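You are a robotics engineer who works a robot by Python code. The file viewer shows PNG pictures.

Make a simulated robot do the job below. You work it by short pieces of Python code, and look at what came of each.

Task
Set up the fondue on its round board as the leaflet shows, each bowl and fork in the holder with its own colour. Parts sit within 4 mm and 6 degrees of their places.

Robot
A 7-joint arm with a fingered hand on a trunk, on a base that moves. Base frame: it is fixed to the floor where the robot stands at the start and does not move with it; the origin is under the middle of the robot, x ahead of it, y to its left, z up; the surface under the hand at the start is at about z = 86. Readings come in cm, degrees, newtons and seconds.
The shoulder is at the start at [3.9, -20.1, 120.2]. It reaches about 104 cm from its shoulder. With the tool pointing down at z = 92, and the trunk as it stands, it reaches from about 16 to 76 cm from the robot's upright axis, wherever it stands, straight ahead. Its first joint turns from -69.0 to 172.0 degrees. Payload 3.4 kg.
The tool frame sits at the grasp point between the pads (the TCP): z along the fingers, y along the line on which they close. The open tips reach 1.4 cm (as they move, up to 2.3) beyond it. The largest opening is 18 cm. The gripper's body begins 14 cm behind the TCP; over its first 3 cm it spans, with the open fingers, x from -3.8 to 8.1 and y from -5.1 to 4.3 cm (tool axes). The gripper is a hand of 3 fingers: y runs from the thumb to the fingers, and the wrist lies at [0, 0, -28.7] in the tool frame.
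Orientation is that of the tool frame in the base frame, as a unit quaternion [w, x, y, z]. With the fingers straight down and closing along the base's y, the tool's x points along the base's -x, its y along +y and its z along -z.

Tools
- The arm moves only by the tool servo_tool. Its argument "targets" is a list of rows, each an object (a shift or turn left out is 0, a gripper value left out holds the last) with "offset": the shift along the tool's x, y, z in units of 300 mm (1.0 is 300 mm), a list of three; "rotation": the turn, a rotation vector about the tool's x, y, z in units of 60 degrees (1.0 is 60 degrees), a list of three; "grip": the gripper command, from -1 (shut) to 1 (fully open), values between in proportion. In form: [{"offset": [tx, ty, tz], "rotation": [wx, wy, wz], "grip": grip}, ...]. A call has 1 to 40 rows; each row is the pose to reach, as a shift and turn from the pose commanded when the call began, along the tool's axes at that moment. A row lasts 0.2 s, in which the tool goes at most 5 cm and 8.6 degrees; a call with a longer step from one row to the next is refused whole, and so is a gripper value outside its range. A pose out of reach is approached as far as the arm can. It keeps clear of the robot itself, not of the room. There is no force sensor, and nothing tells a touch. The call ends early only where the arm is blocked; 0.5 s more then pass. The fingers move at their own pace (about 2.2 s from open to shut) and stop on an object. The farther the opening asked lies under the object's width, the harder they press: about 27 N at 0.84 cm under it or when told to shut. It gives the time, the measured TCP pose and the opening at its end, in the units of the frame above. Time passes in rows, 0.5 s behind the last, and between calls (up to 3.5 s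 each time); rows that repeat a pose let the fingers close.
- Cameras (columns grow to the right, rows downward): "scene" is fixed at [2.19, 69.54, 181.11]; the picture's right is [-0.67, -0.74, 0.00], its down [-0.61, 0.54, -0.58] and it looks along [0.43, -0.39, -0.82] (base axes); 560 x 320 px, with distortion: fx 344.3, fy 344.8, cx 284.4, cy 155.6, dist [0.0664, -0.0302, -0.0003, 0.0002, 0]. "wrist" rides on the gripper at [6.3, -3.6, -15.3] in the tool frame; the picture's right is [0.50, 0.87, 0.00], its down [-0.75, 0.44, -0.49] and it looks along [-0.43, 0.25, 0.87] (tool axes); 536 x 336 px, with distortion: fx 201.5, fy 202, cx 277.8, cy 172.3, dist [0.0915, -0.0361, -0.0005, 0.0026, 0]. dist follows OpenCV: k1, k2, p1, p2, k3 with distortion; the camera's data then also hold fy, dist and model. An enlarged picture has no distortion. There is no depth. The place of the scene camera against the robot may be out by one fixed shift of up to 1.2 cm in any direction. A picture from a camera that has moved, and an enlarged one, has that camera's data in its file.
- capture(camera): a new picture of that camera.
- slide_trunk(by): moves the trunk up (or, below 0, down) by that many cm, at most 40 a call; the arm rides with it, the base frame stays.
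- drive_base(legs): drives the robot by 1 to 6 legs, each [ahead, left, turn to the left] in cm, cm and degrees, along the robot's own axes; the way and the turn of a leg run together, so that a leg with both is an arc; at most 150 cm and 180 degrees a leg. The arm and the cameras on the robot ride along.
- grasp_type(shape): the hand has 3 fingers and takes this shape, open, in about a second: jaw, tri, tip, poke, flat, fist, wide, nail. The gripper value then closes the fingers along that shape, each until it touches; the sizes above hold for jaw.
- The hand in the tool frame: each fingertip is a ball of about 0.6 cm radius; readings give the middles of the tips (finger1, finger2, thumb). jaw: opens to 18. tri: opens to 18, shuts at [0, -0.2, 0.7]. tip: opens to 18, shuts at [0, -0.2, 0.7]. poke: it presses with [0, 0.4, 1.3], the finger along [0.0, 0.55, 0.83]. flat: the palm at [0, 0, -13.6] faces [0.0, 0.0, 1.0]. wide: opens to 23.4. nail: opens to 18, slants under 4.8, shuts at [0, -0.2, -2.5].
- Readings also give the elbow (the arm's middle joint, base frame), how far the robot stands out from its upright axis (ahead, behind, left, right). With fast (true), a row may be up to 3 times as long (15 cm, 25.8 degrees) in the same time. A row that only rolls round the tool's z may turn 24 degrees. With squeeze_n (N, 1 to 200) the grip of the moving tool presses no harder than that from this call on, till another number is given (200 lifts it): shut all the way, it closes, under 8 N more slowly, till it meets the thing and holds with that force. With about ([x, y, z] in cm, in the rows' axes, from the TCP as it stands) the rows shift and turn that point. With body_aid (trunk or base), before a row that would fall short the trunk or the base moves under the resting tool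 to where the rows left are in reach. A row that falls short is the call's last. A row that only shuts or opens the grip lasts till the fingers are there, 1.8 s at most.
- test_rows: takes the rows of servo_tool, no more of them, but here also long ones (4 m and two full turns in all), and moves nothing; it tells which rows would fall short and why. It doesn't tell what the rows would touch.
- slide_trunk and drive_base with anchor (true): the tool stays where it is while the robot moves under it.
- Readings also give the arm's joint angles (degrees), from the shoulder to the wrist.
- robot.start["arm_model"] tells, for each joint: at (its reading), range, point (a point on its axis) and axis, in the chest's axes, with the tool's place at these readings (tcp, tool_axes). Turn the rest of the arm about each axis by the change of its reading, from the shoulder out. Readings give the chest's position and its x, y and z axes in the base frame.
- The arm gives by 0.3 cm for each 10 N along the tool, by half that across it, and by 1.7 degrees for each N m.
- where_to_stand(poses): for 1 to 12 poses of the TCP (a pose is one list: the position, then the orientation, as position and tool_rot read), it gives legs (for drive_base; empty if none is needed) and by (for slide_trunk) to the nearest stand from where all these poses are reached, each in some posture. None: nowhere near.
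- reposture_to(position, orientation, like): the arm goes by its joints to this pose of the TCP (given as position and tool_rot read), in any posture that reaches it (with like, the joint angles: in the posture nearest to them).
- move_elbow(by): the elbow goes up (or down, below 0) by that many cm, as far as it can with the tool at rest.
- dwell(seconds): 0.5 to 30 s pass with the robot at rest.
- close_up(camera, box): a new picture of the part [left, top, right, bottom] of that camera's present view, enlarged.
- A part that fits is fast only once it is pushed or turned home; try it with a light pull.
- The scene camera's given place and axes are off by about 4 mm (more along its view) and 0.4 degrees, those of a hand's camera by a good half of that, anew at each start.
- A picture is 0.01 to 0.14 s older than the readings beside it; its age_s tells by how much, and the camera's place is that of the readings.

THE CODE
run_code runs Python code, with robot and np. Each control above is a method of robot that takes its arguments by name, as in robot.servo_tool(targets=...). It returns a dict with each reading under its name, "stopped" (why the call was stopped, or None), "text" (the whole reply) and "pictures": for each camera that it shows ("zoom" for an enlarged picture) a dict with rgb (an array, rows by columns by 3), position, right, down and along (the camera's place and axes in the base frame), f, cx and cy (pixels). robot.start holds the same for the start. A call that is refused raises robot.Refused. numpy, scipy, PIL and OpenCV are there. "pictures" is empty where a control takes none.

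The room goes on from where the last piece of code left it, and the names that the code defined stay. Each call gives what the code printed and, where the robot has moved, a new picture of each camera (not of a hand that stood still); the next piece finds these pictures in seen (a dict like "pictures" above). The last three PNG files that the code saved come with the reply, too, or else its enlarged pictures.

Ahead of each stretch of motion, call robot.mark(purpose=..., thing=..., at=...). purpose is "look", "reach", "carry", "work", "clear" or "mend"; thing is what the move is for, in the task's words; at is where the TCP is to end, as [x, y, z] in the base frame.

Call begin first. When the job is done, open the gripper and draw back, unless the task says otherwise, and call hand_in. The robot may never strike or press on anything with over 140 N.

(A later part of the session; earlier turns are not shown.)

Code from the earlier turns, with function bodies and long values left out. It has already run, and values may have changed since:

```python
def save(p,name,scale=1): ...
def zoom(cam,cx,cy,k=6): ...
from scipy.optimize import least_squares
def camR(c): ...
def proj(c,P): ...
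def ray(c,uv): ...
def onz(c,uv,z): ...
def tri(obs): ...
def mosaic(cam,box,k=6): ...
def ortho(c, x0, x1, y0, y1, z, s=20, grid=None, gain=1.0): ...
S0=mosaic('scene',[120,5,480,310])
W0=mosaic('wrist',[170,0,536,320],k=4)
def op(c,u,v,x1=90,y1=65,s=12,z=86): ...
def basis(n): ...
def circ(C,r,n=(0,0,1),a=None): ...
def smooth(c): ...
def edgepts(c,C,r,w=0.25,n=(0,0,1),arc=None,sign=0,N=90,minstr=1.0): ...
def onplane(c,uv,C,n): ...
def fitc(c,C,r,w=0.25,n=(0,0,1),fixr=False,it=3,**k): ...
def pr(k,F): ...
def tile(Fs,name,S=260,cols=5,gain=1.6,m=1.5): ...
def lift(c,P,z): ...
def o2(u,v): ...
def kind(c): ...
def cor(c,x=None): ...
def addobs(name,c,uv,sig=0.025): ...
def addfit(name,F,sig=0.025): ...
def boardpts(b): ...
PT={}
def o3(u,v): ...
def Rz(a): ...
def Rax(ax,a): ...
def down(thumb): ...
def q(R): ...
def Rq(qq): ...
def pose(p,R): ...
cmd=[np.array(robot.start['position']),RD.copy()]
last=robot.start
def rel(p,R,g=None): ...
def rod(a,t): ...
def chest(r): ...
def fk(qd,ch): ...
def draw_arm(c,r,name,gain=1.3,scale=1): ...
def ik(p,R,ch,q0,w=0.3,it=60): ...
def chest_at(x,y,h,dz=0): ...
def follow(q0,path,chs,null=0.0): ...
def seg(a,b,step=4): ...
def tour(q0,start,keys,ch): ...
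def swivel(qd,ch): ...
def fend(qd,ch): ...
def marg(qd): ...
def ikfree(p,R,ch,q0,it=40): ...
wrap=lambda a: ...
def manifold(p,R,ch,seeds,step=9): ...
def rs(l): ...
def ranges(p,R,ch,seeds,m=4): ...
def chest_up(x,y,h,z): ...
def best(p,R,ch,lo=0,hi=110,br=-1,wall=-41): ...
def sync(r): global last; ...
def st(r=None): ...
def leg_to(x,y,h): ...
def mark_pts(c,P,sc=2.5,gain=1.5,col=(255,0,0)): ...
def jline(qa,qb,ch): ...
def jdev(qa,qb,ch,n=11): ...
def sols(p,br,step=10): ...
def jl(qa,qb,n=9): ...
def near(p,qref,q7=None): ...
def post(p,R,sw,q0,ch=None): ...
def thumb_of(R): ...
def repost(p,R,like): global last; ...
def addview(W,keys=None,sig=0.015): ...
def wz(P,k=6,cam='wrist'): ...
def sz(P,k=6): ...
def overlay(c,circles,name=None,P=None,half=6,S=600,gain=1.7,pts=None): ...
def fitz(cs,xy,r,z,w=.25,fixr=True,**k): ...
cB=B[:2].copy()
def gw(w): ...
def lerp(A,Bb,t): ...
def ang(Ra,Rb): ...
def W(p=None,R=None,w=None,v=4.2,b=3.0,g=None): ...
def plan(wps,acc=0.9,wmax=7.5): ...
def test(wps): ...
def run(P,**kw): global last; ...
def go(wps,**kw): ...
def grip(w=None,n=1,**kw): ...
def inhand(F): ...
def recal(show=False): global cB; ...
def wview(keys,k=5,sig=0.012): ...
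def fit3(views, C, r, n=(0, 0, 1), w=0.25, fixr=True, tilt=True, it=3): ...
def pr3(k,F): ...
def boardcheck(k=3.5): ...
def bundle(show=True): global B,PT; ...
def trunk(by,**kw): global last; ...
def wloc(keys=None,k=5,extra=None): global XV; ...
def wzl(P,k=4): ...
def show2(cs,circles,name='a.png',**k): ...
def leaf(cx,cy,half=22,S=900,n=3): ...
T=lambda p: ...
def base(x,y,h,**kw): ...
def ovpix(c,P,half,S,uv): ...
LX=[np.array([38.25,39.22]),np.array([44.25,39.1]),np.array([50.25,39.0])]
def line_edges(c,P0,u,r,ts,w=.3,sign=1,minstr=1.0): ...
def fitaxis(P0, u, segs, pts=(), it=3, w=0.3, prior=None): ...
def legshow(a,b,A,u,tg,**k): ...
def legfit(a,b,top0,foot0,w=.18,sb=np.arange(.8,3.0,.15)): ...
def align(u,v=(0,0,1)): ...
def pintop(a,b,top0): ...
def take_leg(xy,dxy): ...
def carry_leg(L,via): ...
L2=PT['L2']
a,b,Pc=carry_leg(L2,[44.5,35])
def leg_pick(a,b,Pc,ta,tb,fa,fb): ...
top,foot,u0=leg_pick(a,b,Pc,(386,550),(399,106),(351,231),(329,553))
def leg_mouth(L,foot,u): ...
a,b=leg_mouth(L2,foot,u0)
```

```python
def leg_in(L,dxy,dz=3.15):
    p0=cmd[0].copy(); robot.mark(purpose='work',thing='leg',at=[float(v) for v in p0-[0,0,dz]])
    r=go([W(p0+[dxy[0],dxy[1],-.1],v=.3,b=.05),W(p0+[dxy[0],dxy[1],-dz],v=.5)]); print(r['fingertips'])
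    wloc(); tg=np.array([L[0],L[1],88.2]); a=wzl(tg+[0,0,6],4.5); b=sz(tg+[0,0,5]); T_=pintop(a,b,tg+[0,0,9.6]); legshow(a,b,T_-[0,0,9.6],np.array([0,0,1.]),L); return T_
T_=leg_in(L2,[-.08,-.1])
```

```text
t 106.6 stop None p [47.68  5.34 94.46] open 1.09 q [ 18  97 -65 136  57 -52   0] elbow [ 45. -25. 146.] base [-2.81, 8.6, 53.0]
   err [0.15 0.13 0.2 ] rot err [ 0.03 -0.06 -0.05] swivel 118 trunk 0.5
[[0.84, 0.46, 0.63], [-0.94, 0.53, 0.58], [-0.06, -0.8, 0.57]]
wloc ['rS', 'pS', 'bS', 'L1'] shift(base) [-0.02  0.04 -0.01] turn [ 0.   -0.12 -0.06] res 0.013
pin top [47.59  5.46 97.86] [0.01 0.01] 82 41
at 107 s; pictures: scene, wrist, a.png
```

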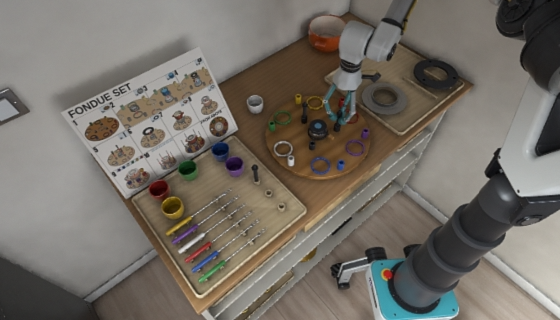

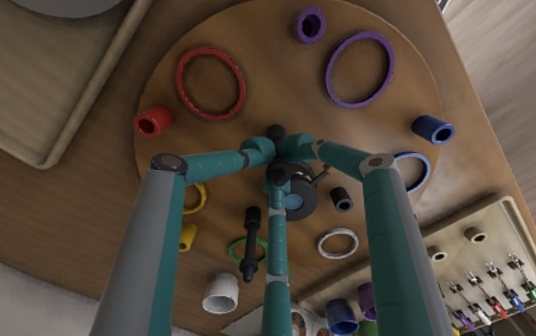

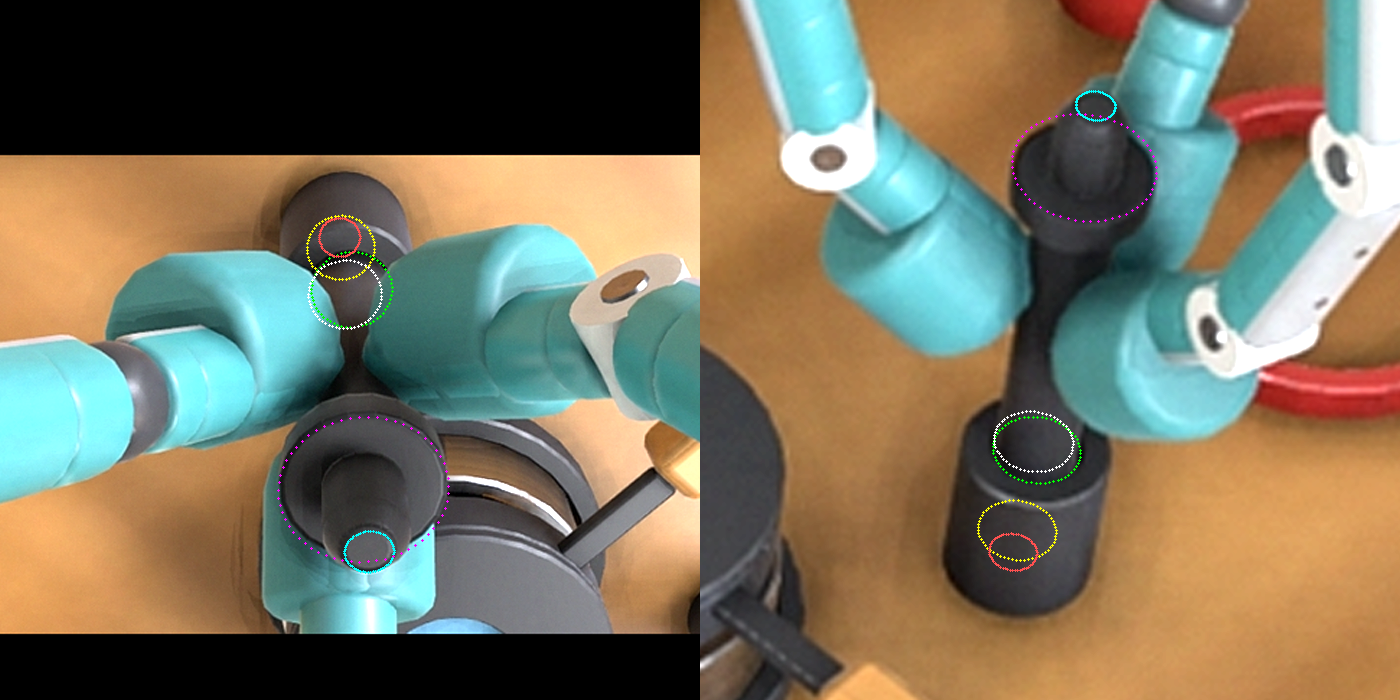

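```python
def leg_release(L):
    robot.mark(purpose='clear',thing='leg',at=[float(L[0]),float(L[1]),101.5])
    return run([(cmd[0]+[0,0,.2],cmd[1],gw(3.6))]*3)
leg_release(L2)
wps=[W([L2[0],L2[1],101.5],down(285),v=2.0,b=1.5),W([*LX[2],101],b=1.8),W([LX[2][0]-.03,LX[2][1]-.03,98.3],v=1.2)]
assert 'every row' in test(wps)
robot.mark(purpose='reach',thing='leg',at=[50.25,39.0,93.5])
r=go(wps)
a=wz([*LX[2],95],6); Fc=fitc(a,[*LX[2],95.4],.99,.3,sign=1,arc='far',fixr=True); pr('collar',Fc); h=inhand(Fc); print(h)
assert Fc['n']>30 and np.linalg.norm(h[:2])<.6
d=cmd[1]@np.r_[h[:2]-[-.05,.12],0]; print(d)
take_leg(LX[2],d[:2]*.8)
L1=PT['L1']; a,b,Pc=carry_leg(L1,[49.8,35])
```

```text
t 107.8 stop None p [47.66  5.29 94.51] open 3.41 q [ 18  97 -65 136  57 -52   0] elbow [ 45. -25. 146.] base [-2.81, 8.59, 53.0]
   err [0.13 0.08 0.05] rot err [-0.09 -0.08 -0.05] swivel 118 trunk 0.5
17 rows: every row is in reach
t 112.0 stop None p [50.34 39.2  98.1 ] open 3.57 q [ 49  42 -58 101  61 -97  -3] elbow [ 48.   3. 125.] base [-2.81, 8.6, 53.0]
   err [ 0.12  0.23 -0.2 ] rot err [ 0.11  0.01 -0.18] swivel 64 trunk 0.5
collar [50.33 39.1  95.4 ] r 0.99 rms 0.004 n 45
[ 0.03 -0.1   2.7 ]
[-0.02 -0.23  0.  ]
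t 113.4 stop None p [50.17 38.95 93.38] open 3.57 q [ 46  41 -60  98  58 -92  -5] elbow [ 47.   2. 123.] base [-2.81, 8.6, 53.0]
   err [-0.03  0.17 -0.12] rot err [ 0.11  0.01 -0.18] swivel 64 trunk 0.5
collar [50.31 39.19 95.4 ] r 0.99 rms 0.017 n 35
[-0.19  0.2  -2.02]
t 115.3 stop None p [50.18 38.93 93.33] open 1.04 q [ 45  41 -60  98  58 -92  -5] elbow [ 47.   2. 123.] base [-2.81, 8.6, 53.0]
   err [-0.02  0.15 -0.17] rot err [ 0.11  0.01 -0.18] swivel 64 trunk 0.5
   tips [[0.86, 0.64, 0.72], [-0.54, 0.29, 0.65], [0.0, -0.97, 0.68]]
14 rows: every row is in reach
t 118.6 stop None p [47.58 17.46 97.84] open 1.05 q [ 28  76 -53 132  64 -82   2] elbow [ 48. -19. 134.] base [-2.82, 8.59, 53.0]
   err [-0.11  0.18 -0.06] rot err [-0.13  0.1  -0.18] swivel 88 trunk 0.5
[[0.94, 0.65, 0.61], [-0.44, 0.35, 0.51], [0.0, -0.97, 0.68]]
wloc ['gS', 'yS', 'rS', 'bS', 'wS'] shift(base) [-0.02 -0.05  0.06] turn [0.05 0.02 0.02] res 0.015
at 119 s; pictures: scene, wrist, a.png
```

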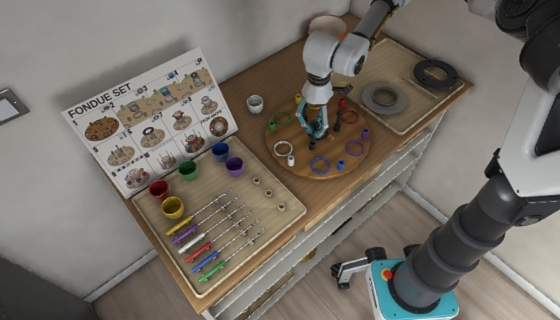

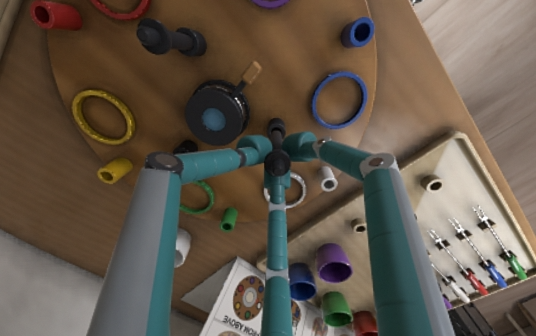

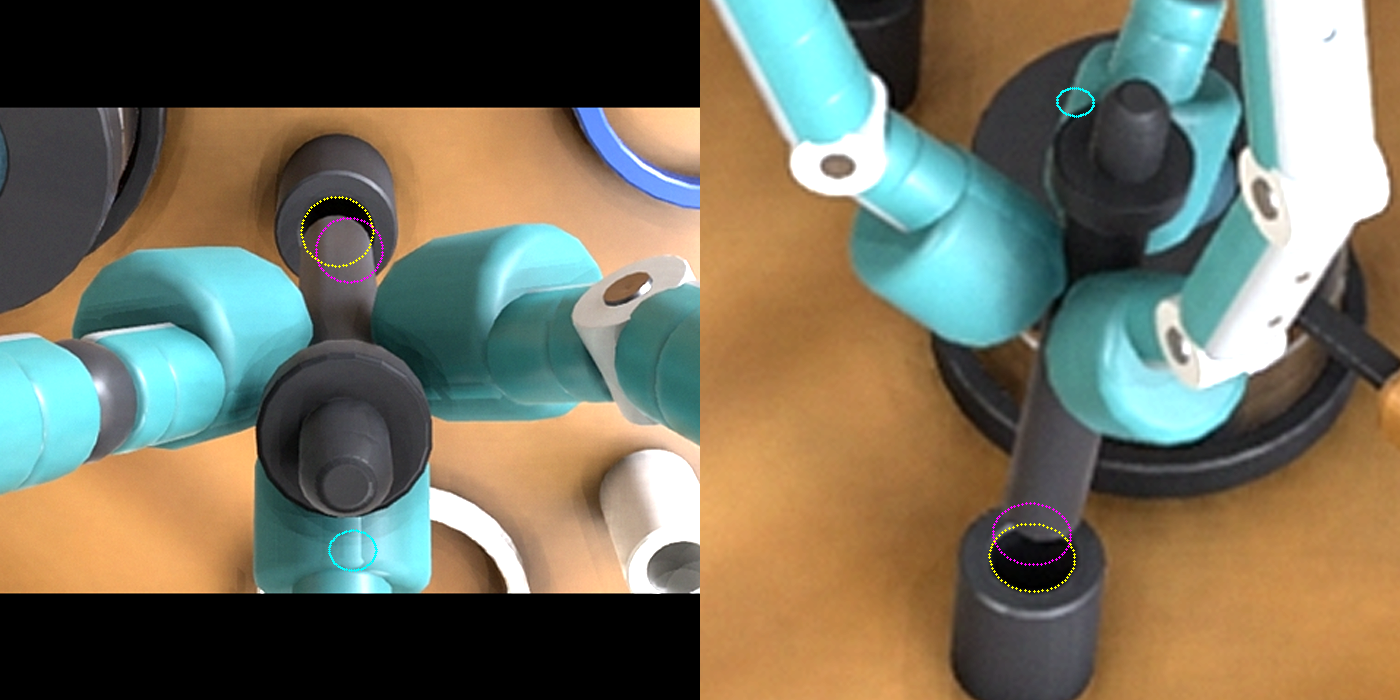

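```python
top,foot,u0=leg_pick(a,b,Pc,(346,487),(440,97),(338,234),(341,524)); print(L1)
a,b=leg_mouth(L1,foot,u0)
```

```text
picked [ 47.    16.81 101.36] 0.02 [47.59 17.17 91.45] 0.07
tilt [-3.39 -2.07] len 9.93
[47.69 17.28 90.7 ]
t 120.0 stop None p [48.12 17.69 97.04] open 1.05 q [ 30  73 -52 128  69 -84  -2] elbow [ 48. -17. 133.] base [-2.81, 8.59, 53.0]
   err [-0.05  0.07 -0.23] rot err [ 0.11  0.05 -0.17] swivel 86 trunk 0.5
wloc ['gS', 'yS', 'rS', 'bS', 'wS'] shift(base) [-0.1  -0.12 -0.07] turn [-0.    0.05  0.03] res 0.016
at 120 s; pictures: scene, wrist, a.png
```

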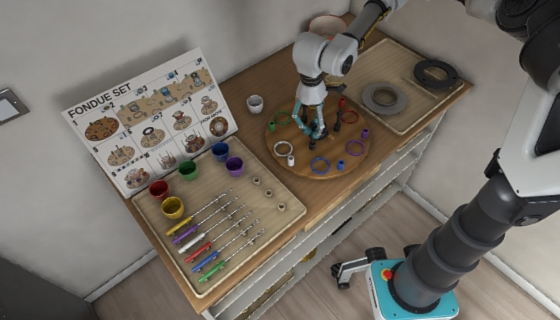

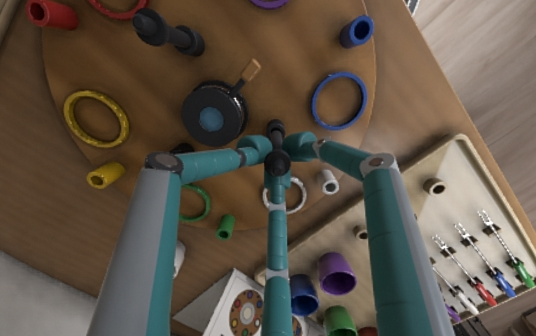

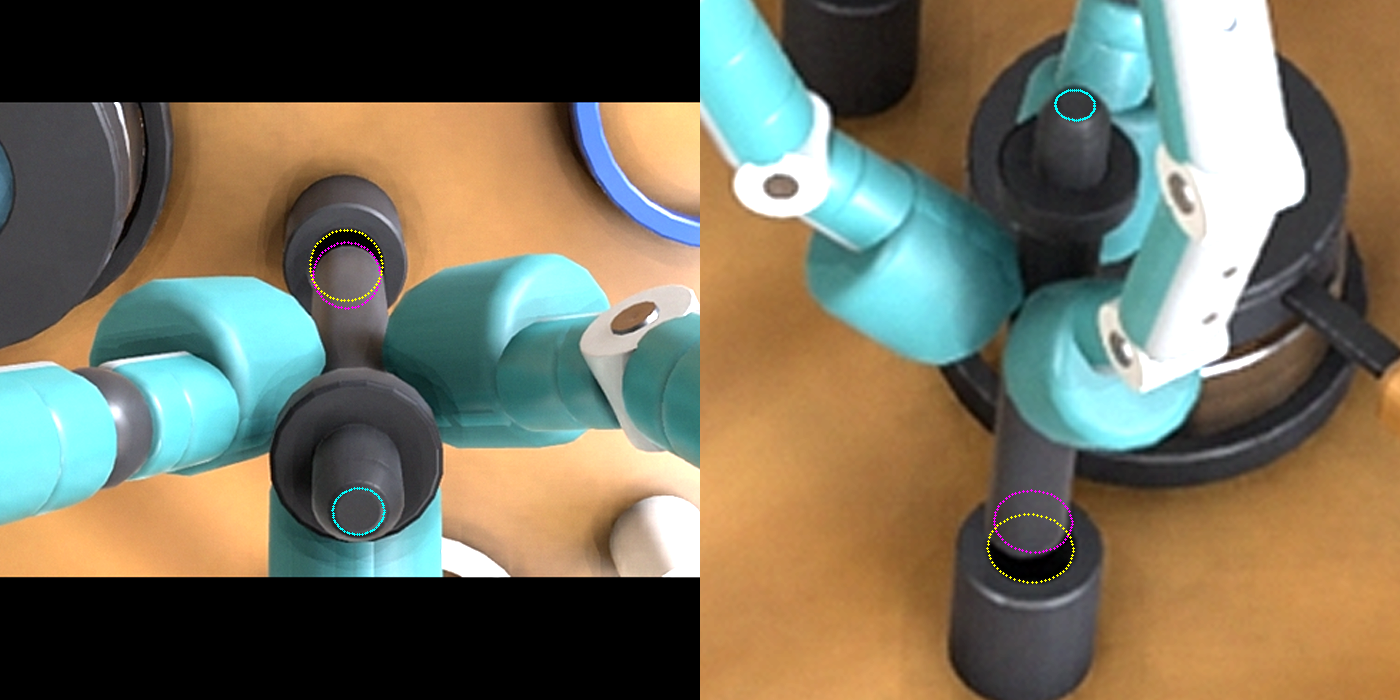

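```python
T_=leg_in(L1,[-.02,-.02],3.2)
```

```text
t 121.8 stop None p [48.22 17.91 94.07] open 1.04 q [ 28  71 -54 125  66 -82  -3] elbow [ 48. -17. 131.] base [-2.81, 8.6, 53.0]
   err [ 0.07  0.31 -0.  ] rot err [ 0.34  0.08 -0.18] swivel 87 trunk 0.5
[[0.99, 0.54, 0.64], [-0.4, 0.19, 0.72], [-0.05, -1.17, 0.71]]
wloc ['gS', 'yS', 'bS', 'wS'] shift(base) [-0.15  0.03  0.04] turn [-0.02  0.01 -0.  ] res 0.015
pin top [47.76 17.42 97.88] [0.01 0.01] 74 45
at 122 s; pictures: scene, wrist, a.png
```

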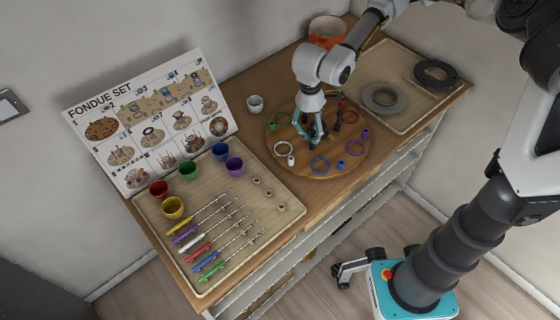

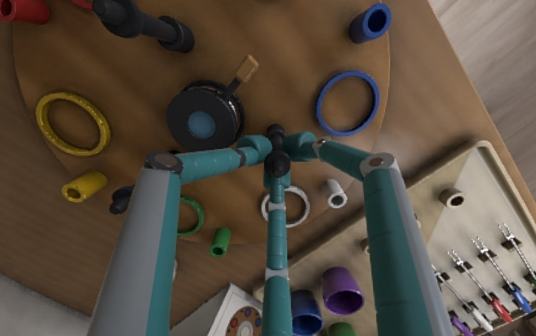

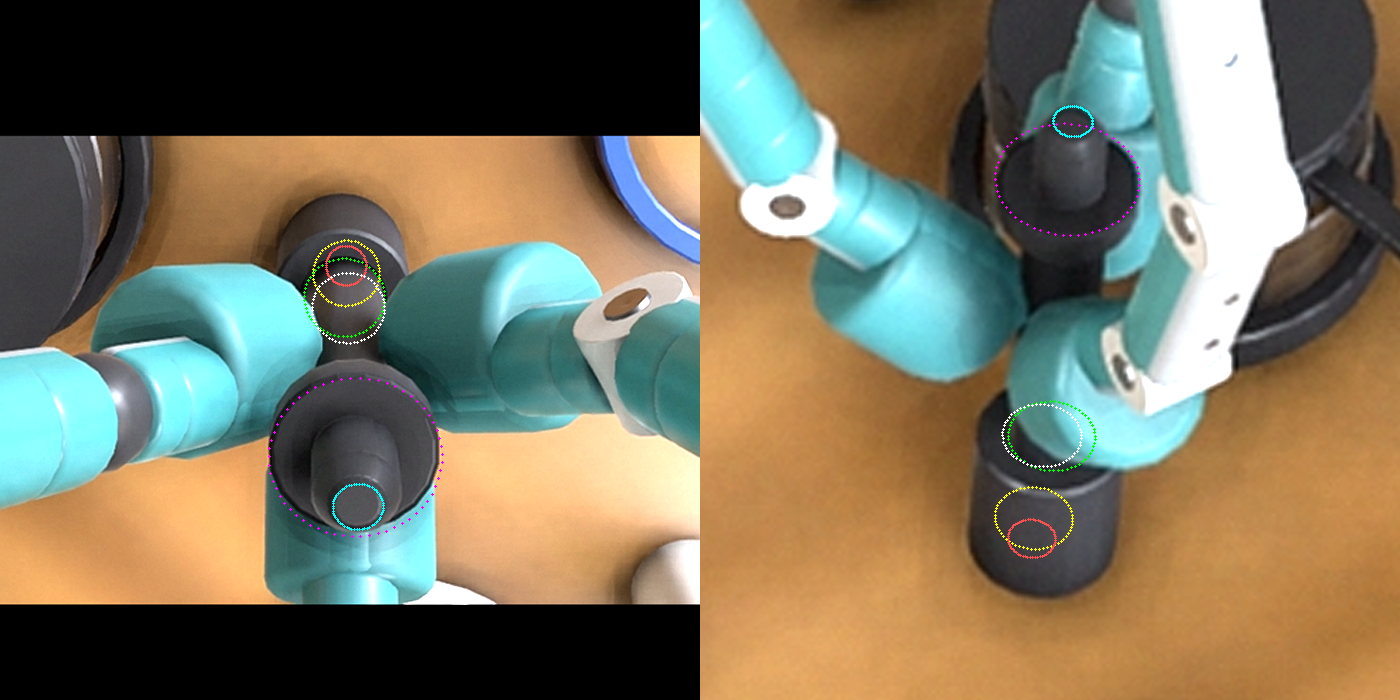

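```python
C0=np.array([40.9,-42.46,89.2]); n0=np.array([0,-.038,1.])
sR=sz(C0,5)
Fi=fit3([(sR,dict(arc='near')),(W0,dict(arc=[(-80,150)]))],C0,4.55,n=n0,w=.3,fixr=False); pr3('inner top',Fi)
Fo=fit3([(sR,dict(arc='far',sign=1)),(W0,dict(arc=[(-60,130)],sign=1))],C0,8.1,n=n0,w=.4,fixr=False); pr3('outer top',Fo)
h3=fitc(sR,[34.3,-45.3,89.1],.54,.4,sign=1); h3=fitc(sR,h3['C'],.54,.15,sign=1); pr('h3',h3)
h1=fitc(sR,PT['h1'],.54,.2,sign=1); pr('h1',h1); h2=fitc(sR,PT['h2'],.54,.2,sign=1); pr('h2',h2)
save(overlay(sR,[(Fo['C'],Fo['r'],Fo['nn']),(Fo['C']-1.0*Fo['nn'],Fo['r'],Fo['nn']),(Fo['C'],Fi['r'],Fo['nn']),(Fo['C']-1.0*Fo['nn'],Fi['r'],Fo['nn'])],half=12,S=1100,gain=2.8)[200:900],'a.png')
# tray rim: compare top views at one height
save(np.vstack([np.hstack([ortho(c,48,72,-53,-43,z_,s=22,grid=2,gain=1.9) for z_ in(87.7,88.0,88.3) for c in(S0,W0)])]),'b.png')
```

```text
inner top [ 40.83 -42.42  89.21] r 4.57 tilt deg [ 0.25 -1.98] med 0.010 [45, 58]
outer top [ 40.79 -42.5   89.12] r 8.23 tilt deg [-1.01 -2.05] med 0.017 [42, 32]
h3 [ 34.64 -45.18  89.1 ] r 0.52 rms 0.029 n 88
h1 [ 46.37 -46.5   89.03] r 0.53 rms 0.030 n 86
h2 [ 41.66 -35.73  89.43] r 0.53 rms 0.030 n 90
at 122 s; pictures: a.png, b.png
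```

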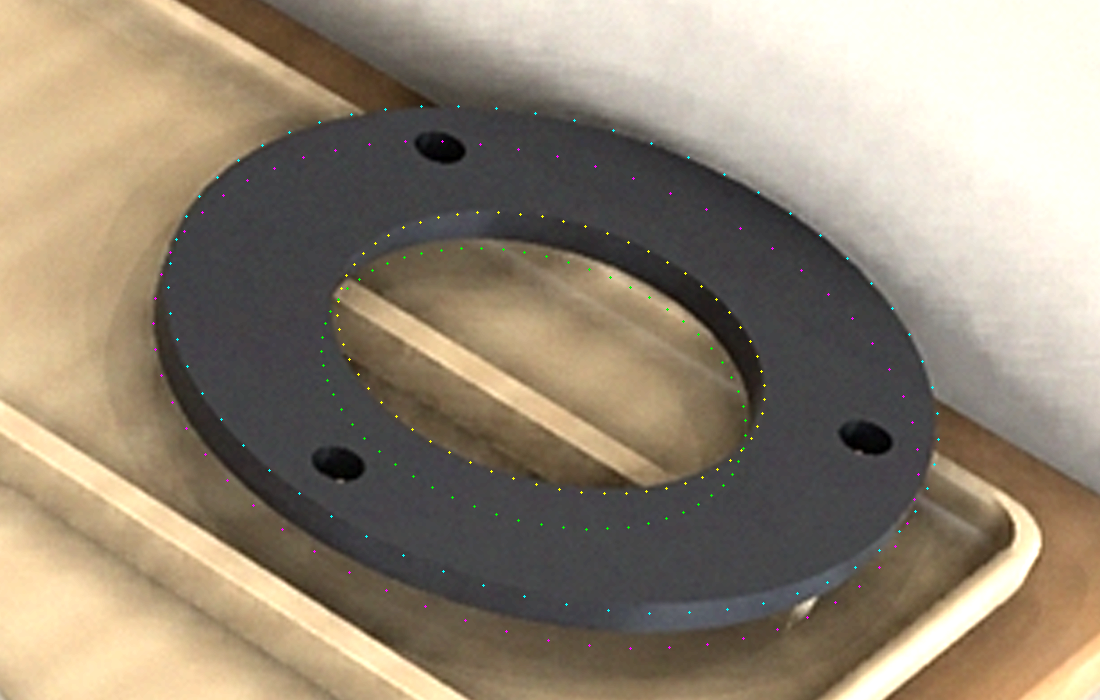

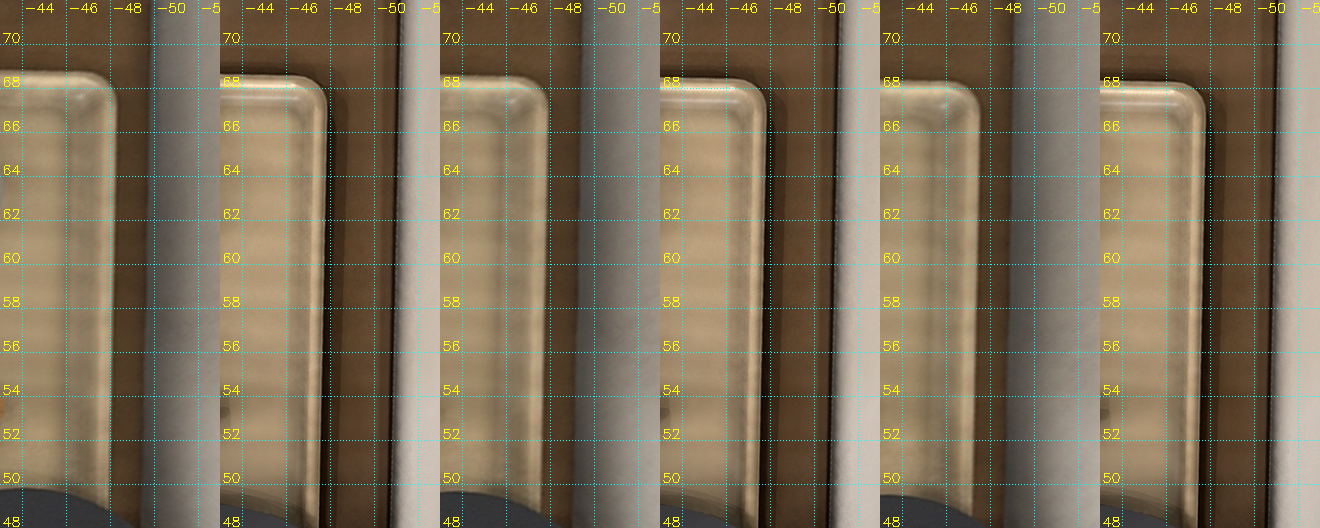

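```python
RC=np.array([40.87,-42.46,89.2]); Rn=np.array([0.002,-.035,1]); Rn/=np.linalg.norm(Rn)
Rring=align(np.array([0,0,1.]),Rn)@down(210)
wps=[W([L1[0],L1[1],102.5],down(285),v=2.0,b=1.5),W([49,-15,100],down(235),w=14,b=8),W([RC[0],RC[1]+1.5,95.5],Rring,w=18,v=3.0,b=1.5),W([RC[0],RC[1],92.3],v=1.0)]
t=test(wps)
```

```text
27 rows: every row is in reach
at 122 s; pictures: scene, wrist
```

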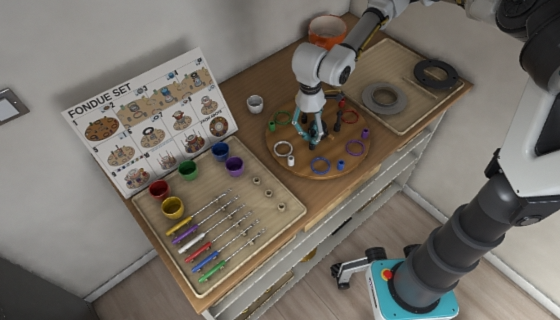

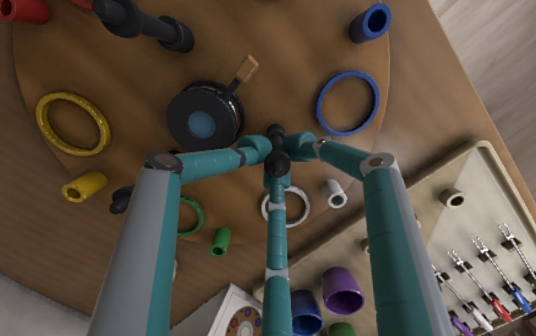

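```python
leg_release(L1)
robot.mark(purpose='reach',thing='stand ring',at=[40.87,-42.46,89.5])
r=go(wps); print(r['fingertips'])
Wr=cor(mosaic('wrist',[130,60,430,260],k=3.5))
Hs={}
for k,P in dict(h1=h1['C'],h2=h2['C'],h3=h3['C']).items():
    F=fitc(Wr,P,.55,.3,n=Rn,sign=0); pr(k,F); Hs[k]=F
Fi=fitc(Wr,RC,4.57,.3,n=Rn,sign=-1,arc='near'); pr('inner',Fi); Fo=fitc(Wr,RC,8.15,.3,n=Rn,sign=1,arc='far'); pr('outer',Fo); print(inhand(Fi))
save(mark_pts(Wr,np.vstack([circ(RC,8.15,Rn),circ(RC,4.57,Rn)]),1.2,2),'a.png')
```

```text
t 123.0 stop None p [48.22 17.93 94.05] open 3.82 q [ 28  71 -54 125  66 -82  -3] elbow [ 48. -17. 131.] base [-2.81, 8.59, 53.0]
   err [ 0.07  0.33 -0.22] rot err [ 0.23  0.07 -0.06] swivel 87 trunk 0.5
t 129.5 stop None p [ 40.9  -42.21  92.12] open 17.97 q [  16  114 -125  111   77   19   22] elbow [ 40. -28. 156.] base [-2.81, 8.6, 53.0]
   err [ 0.03  0.25 -0.18] rot err [ 0.16 -0.04 -0.  ] swivel -164 trunk 0.5
[[8.43, 4.76, 0.78], [-8.3, 4.77, 0.66], [0.04, -9.55, 0.7]]
h1 [ 46.3  -46.31  89.04] r 0.55 rms 0.006 n 90
h2 [ 41.6  -35.61  89.44] r 0.56 rms 0.009 n 87
h3 [ 34.68 -45.03  89.11] r 0.56 rms 0.004 n 90
inner [ 40.78 -42.32  89.21] r 4.38 rms 0.039 n 36
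outer [ 40.6  -42.36  89.2 ] r 8.37 rms 0.020 n 34
[-0.13 -0.21  2.91]
at 129 s; pictures: scene, wrist, a.png
```

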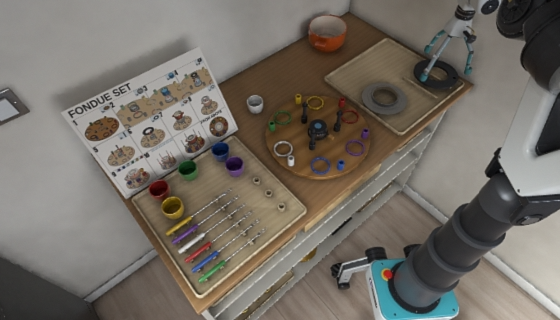

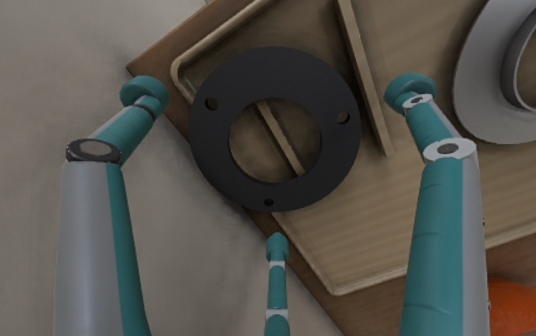

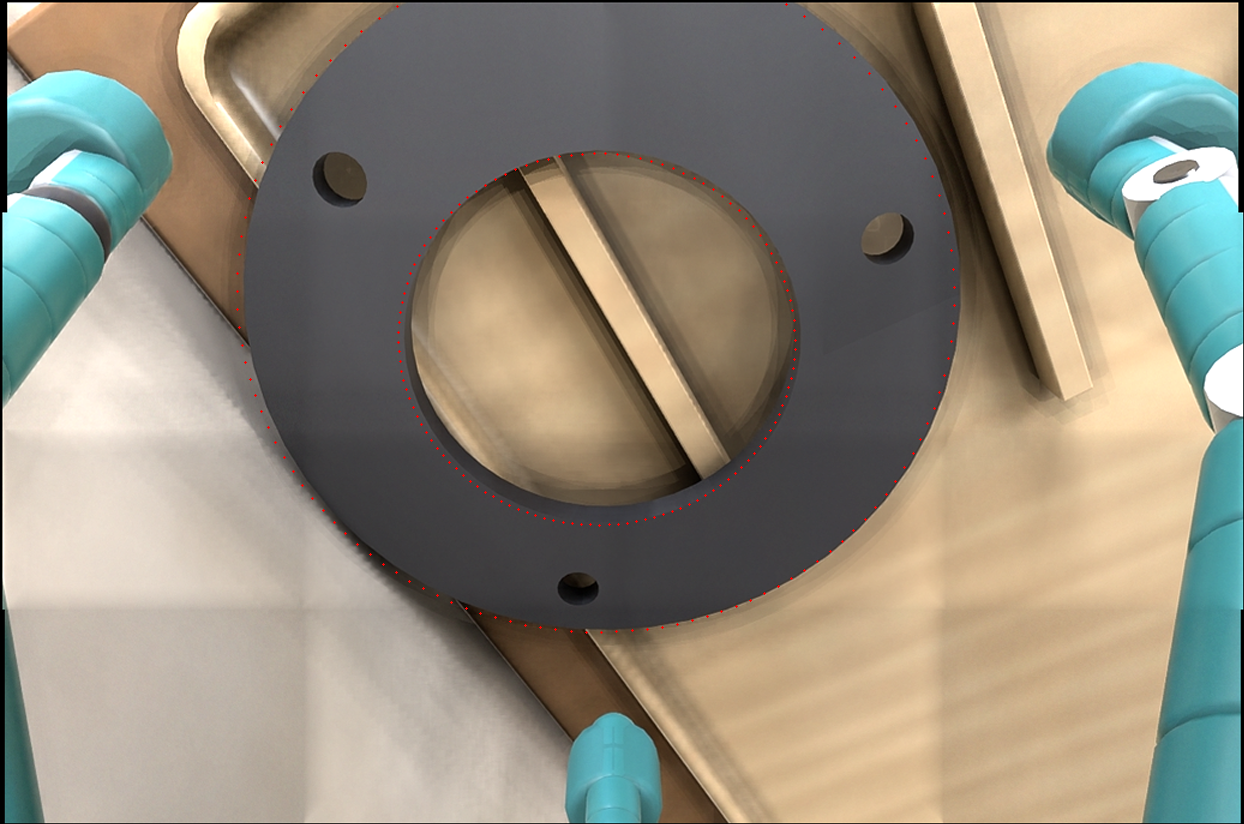

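```python
qn=np.array(last['joint angles']); print('forearm end',fend(qn,chest(last)),fk(qn,chest(last))[2][5], fk(qn,chest(last))[3][5])
Rp=down(245.5)
t=test([W([RC[0],RC[1]-.08,89.5],v=.8,b=0),W([RC[0]+.3,RC[1]+1,94],v=1.3,b=2),W([47,-18,102.5],down(228),b=8),W([*cB,102.5],Rp,b=1.5),W([*cB,99.6],v=1),W([*cB,97.5],v=1)])
```

```text
forearm end [ 35.26 -39.39 121.09] [ 40.51 -43.45 120.95] [ 0.79 -0.61 -0.02]
28 rows: every row is in reach
at 129 s; pictures: scene, wrist
```

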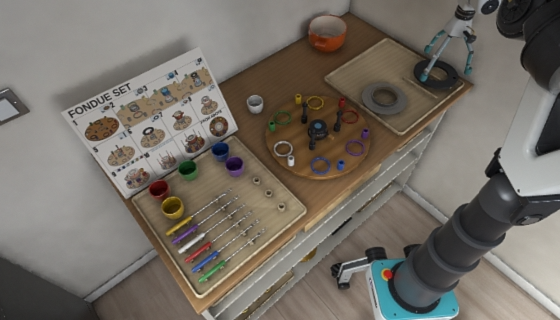

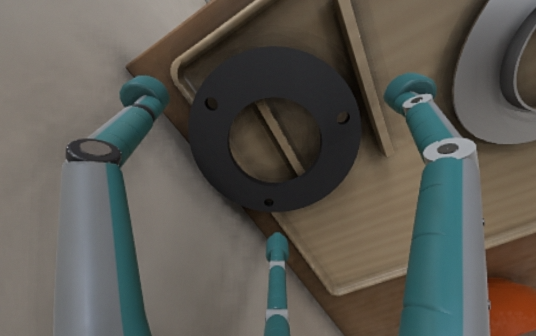

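```python
r=go([W([RC[0]-.03,RC[1]-.1,89.6],v=.7)]); print(r['fingertips'])
def holes(c,Ps,n=(0,0,1),w=.3):
    o=[]
    for P in Ps:
        a=c(P); F=fitc(a,P,.555,w,n=n); o.append(F); pr('  hole',F)
    return o
def pose_from_holes(Fs,C0,n0,al0,cams2=()):
    # ring pose (centre, normal, hole direction) from the edge points of its three holes
    def un(p):
        n=np.array(n0)+[p[3],p[4],0]; n/=np.linalg.norm(n); Rr=align(np.array([0,0,1.]),n)@Rz(al0+p[5]); return np.array(C0)+p[:3],n,Rr
    def f(p):
        C,n,Rr=un(p); Hh=[C+Rr@(Rz(120*i)@[6.8,0,0]) for i in range(3)]; res=[]
        for F in list(Fs)+list(cams2):
            if F['n']<30: continue
            Q=onplane(F['c'],F['uv'],C,n); h=min(Hh,key=lambda x:np.linalg.norm(x-Q.mean(0))); res.append(np.linalg.norm(Q-h,axis=1)-.555)
        return np.concatenate(res)
    s=least_squares(f,np.zeros(6),loss='soft_l1',f_scale=.02); C,n,Rr=un(s.x); print('ring',C,'tilt',np.degrees(n[:2]),'dir %.2f'%(al0+s.x[5]),'med %.3f'%np.median(np.abs(s.fun))); return C,n,al0+s.x[5],Rr
Fs=holes(lambda P:wz(P,6),[Hs[k]['C'] for k in('h1','h2','h3')],Rn)
C,n,al,Rr=pose_from_holes(Fs,RC,Rn,83.5); print('in hand',inhand(dict(C=C)),np.degrees(Rq(last['tool_rot']).T@n)[:2])
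save(mark_pts(sz(RC,5),np.array(last['position'])+np.array(last['fingertips'])@Rq(last['tool_rot']).T,2.2,2.4),'a.png')
```

```text
t 130.8 stop None p [ 40.97 -42.32  89.54] open 17.97 q [  18  110 -127  108   81   18   19] elbow [ 41. -29. 153.] base [-2.81, 8.6, 53.0]
   err [ 0.13  0.24 -0.06] rot err [ 0.31  0.   -0.  ] swivel -163 trunk 0.5
[[8.43, 4.76, 0.78], [-8.3, 4.77, 0.66], [0.04, -9.55, 0.7]]
  hole [ 46.14 -46.41  89.03] r 0.56 rms 0.004 n 82
  hole [ 41.44 -35.66  89.43] r 0.55 rms 0.023 n 84
  hole [ 34.48 -45.1   89.1 ] r 0.56 rms 0.016 n 90
ring [ 40.71 -42.39  89.13] tilt [ 0.15 -1.86] dir 83.57 med 0.007
in hand [ 0.05 -0.27  0.41] [0.38 0.26]
at 131 s; pictures: scene, wrist, a.png
```

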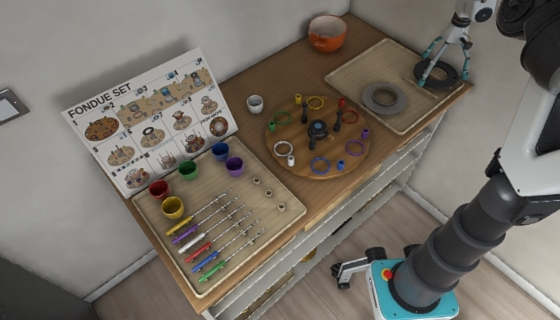

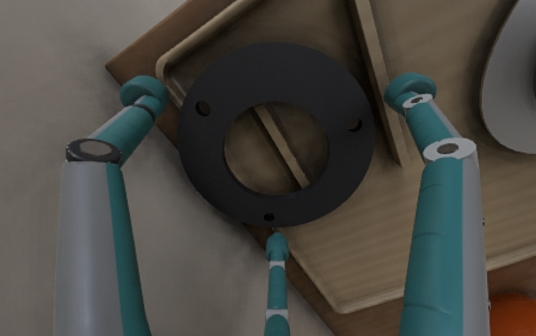

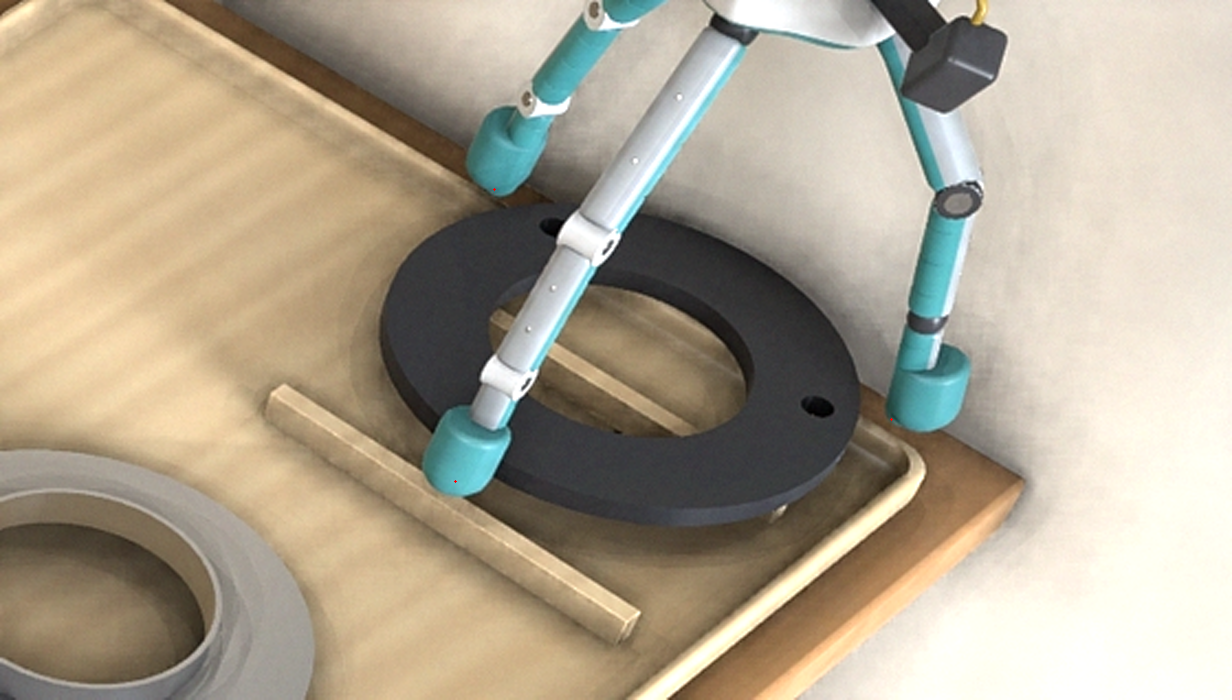

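```python
r=go([W(cmd[0]+[-.17,-.07,-.15],v=.3)])
r=grip(squeeze_n=22)
Fs=holes(lambda P:wz(P,6),[F['C'] for F in Fs],Rn)
C,n,al,Rr=pose_from_holes(Fs,RC,Rn,83.5); print('in hand',inhand(dict(C=C)),np.degrees(Rq(last['tool_rot']).T@n)[:2])
```

```text
t 131.6 stop None p [ 40.93 -42.33  89.25] open 17.97 q [  18  110 -128  108   82   19   19] elbow [ 40. -29. 152.] base [-2.81, 8.6, 53.0]
   err [ 0.26  0.3  -0.2 ] rot err [ 0.21  0.06 -0.16] swivel -163 trunk 0.5
t 133.0 stop None p [ 40.75 -42.44  89.34] open 15.7 q [  18  110 -128  108   82   18   19] elbow [ 41. -29. 152.] base [-2.81, 8.6, 53.0]
   err [ 0.08  0.19 -0.11] rot err [0.12 0.12 0.1 ] swivel -163 trunk 0.5
   tips [[7.44, 4.16, 0.81], [-7.29, 4.33, 0.76], [-0.01, -8.36, 0.7]]
  hole [ 46.25 -46.38  89.03] r 0.55 rms 0.004 n 86
  hole [ 41.43 -35.81  89.43] r 0.39 rms 0.030 n 73
  hole [ 34.7  -45.06  89.1 ] r 0.55 rms 0.015 n 90
ring [ 40.96 -42.39  88.97] tilt [ 1.27 -0.19] dir 83.14 med 0.008
in hand [-0.07  0.2   0.37] [1.15 1.87]
at 133 s; pictures: scene, wrist, 524_zoom.png, 526_zoom.png, 528_zoom.png
```

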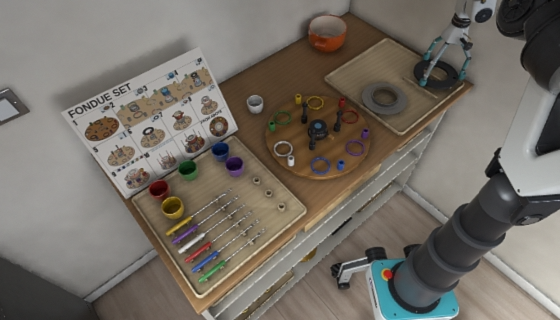

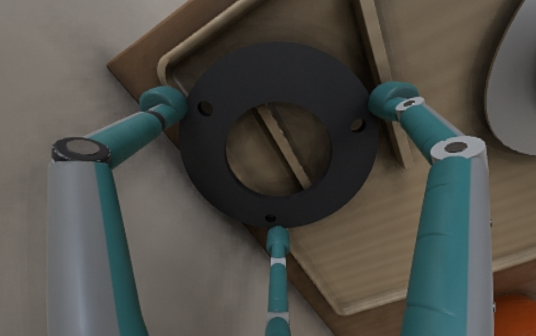

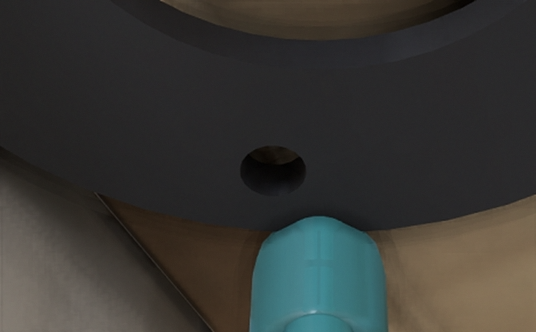

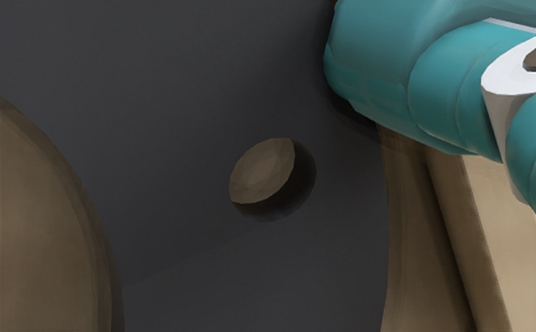

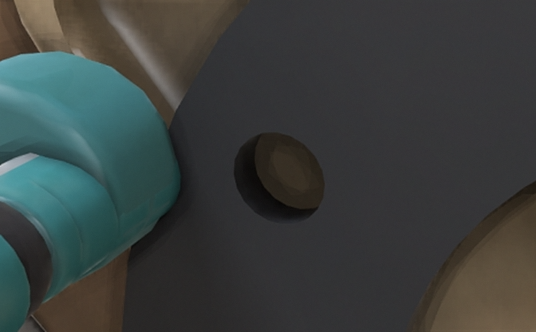

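```python
robot.mark(purpose='carry',thing='stand ring',at=[float(cB[0]),float(cB[1]),97.6])
r=go([W(cmd[0]+[0,.15,1.5],v=.8,b=.7),W(cmd[0]+[.4,1.5,4.5],down(210),v=1.2)]); print(r['fingertips'])
def ring_now(al,cam,w=.25):
    p=np.array(last['position']); R=Rq(last['tool_rot']); C0=p+R@HC; Hh=[C0+Rz(al+120*i)@[6.8,0,0] for i in range(3)]
    Fs=[]
    for h_ in Hh:
        a=cam(h_); F=fitc(a,h_,.555,w,fixr=True); F=fitc(a,F['C'],.555,.08,fixr=True); Fs.append(F); pr('  hole',F)
    return Fs,C0
HC=np.array([0,0.05,.3])
Fs,C0=ring_now(83.5,lambda P:wz(P,6)); C,n,al,Rr=pose_from_holes(Fs,C0,[0,0,1],83.5); print('in hand',inhand(dict(C=C)),np.degrees(Rq(last['tool_rot']).T@n)[:2])
tile(dict(enumerate(Fs)),'a.png',S=300,cols=3,gain=3,m=2)
```

```text
t 135.7 stop None p [ 41.09 -40.98  93.71] open 0.7 q [  18  118 -122  116   82   11   16] elbow [ 38. -29. 158.] base [-2.81, 8.6, 53.0]
   err [ 0.02  0.15 -0.24] rot err [ 0.26 -0.02  0.16] swivel -170 trunk 0.5
[[0.49, 0.2, 0.82], [-0.41, 0.18, 0.83], [0.02, -1.64, 0.68]]
  hole [ 41.92 -33.95  93.41] r 0.56 rms 0.041 n 52
  hole [ 35.01 -43.48  93.41] r 0.56 rms 0.029 n 18
  hole [ 46.3  -44.91  93.41] r 0.56 rms 0.041 n 68
ring [ 40.96 -40.63  93.36] tilt [-0.29  1.1 ] dir 81.19 med 0.035
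in hand [0.36 0.06 0.35] [1.31 0.44]
at 136 s; pictures: scene, wrist, a.png
```

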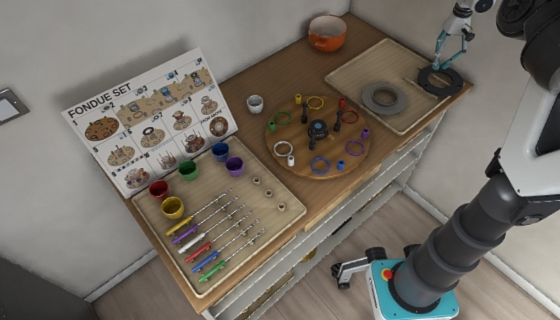

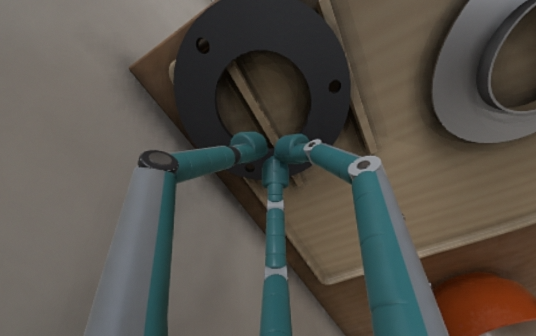

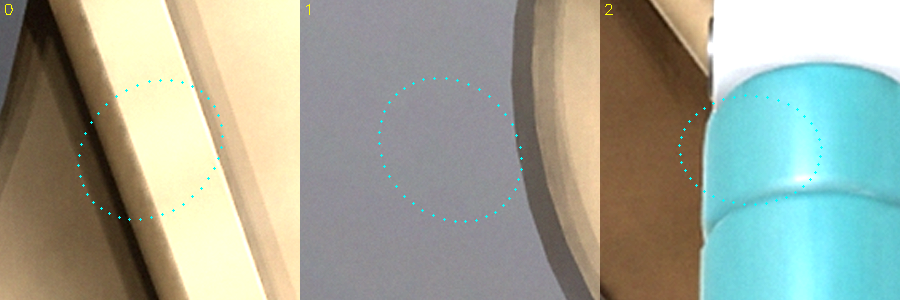

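```python
Wr=cor(mosaic('wrist',[125,0,400,215],k=3.5)); sR=sz([38.5,-42.5,89],5)
save(np.hstack([ortho(c,27,52,-53,-30,89.2,s=29,grid=2,gain=g) for c,g in((Wr,2),(sR,2.5))]),'a.png'); save(mark_pts(sR,[[0,0,0]],2.2,2.5),'b.png')
```

```text
at 136 s; pictures: a.png, b.png
```

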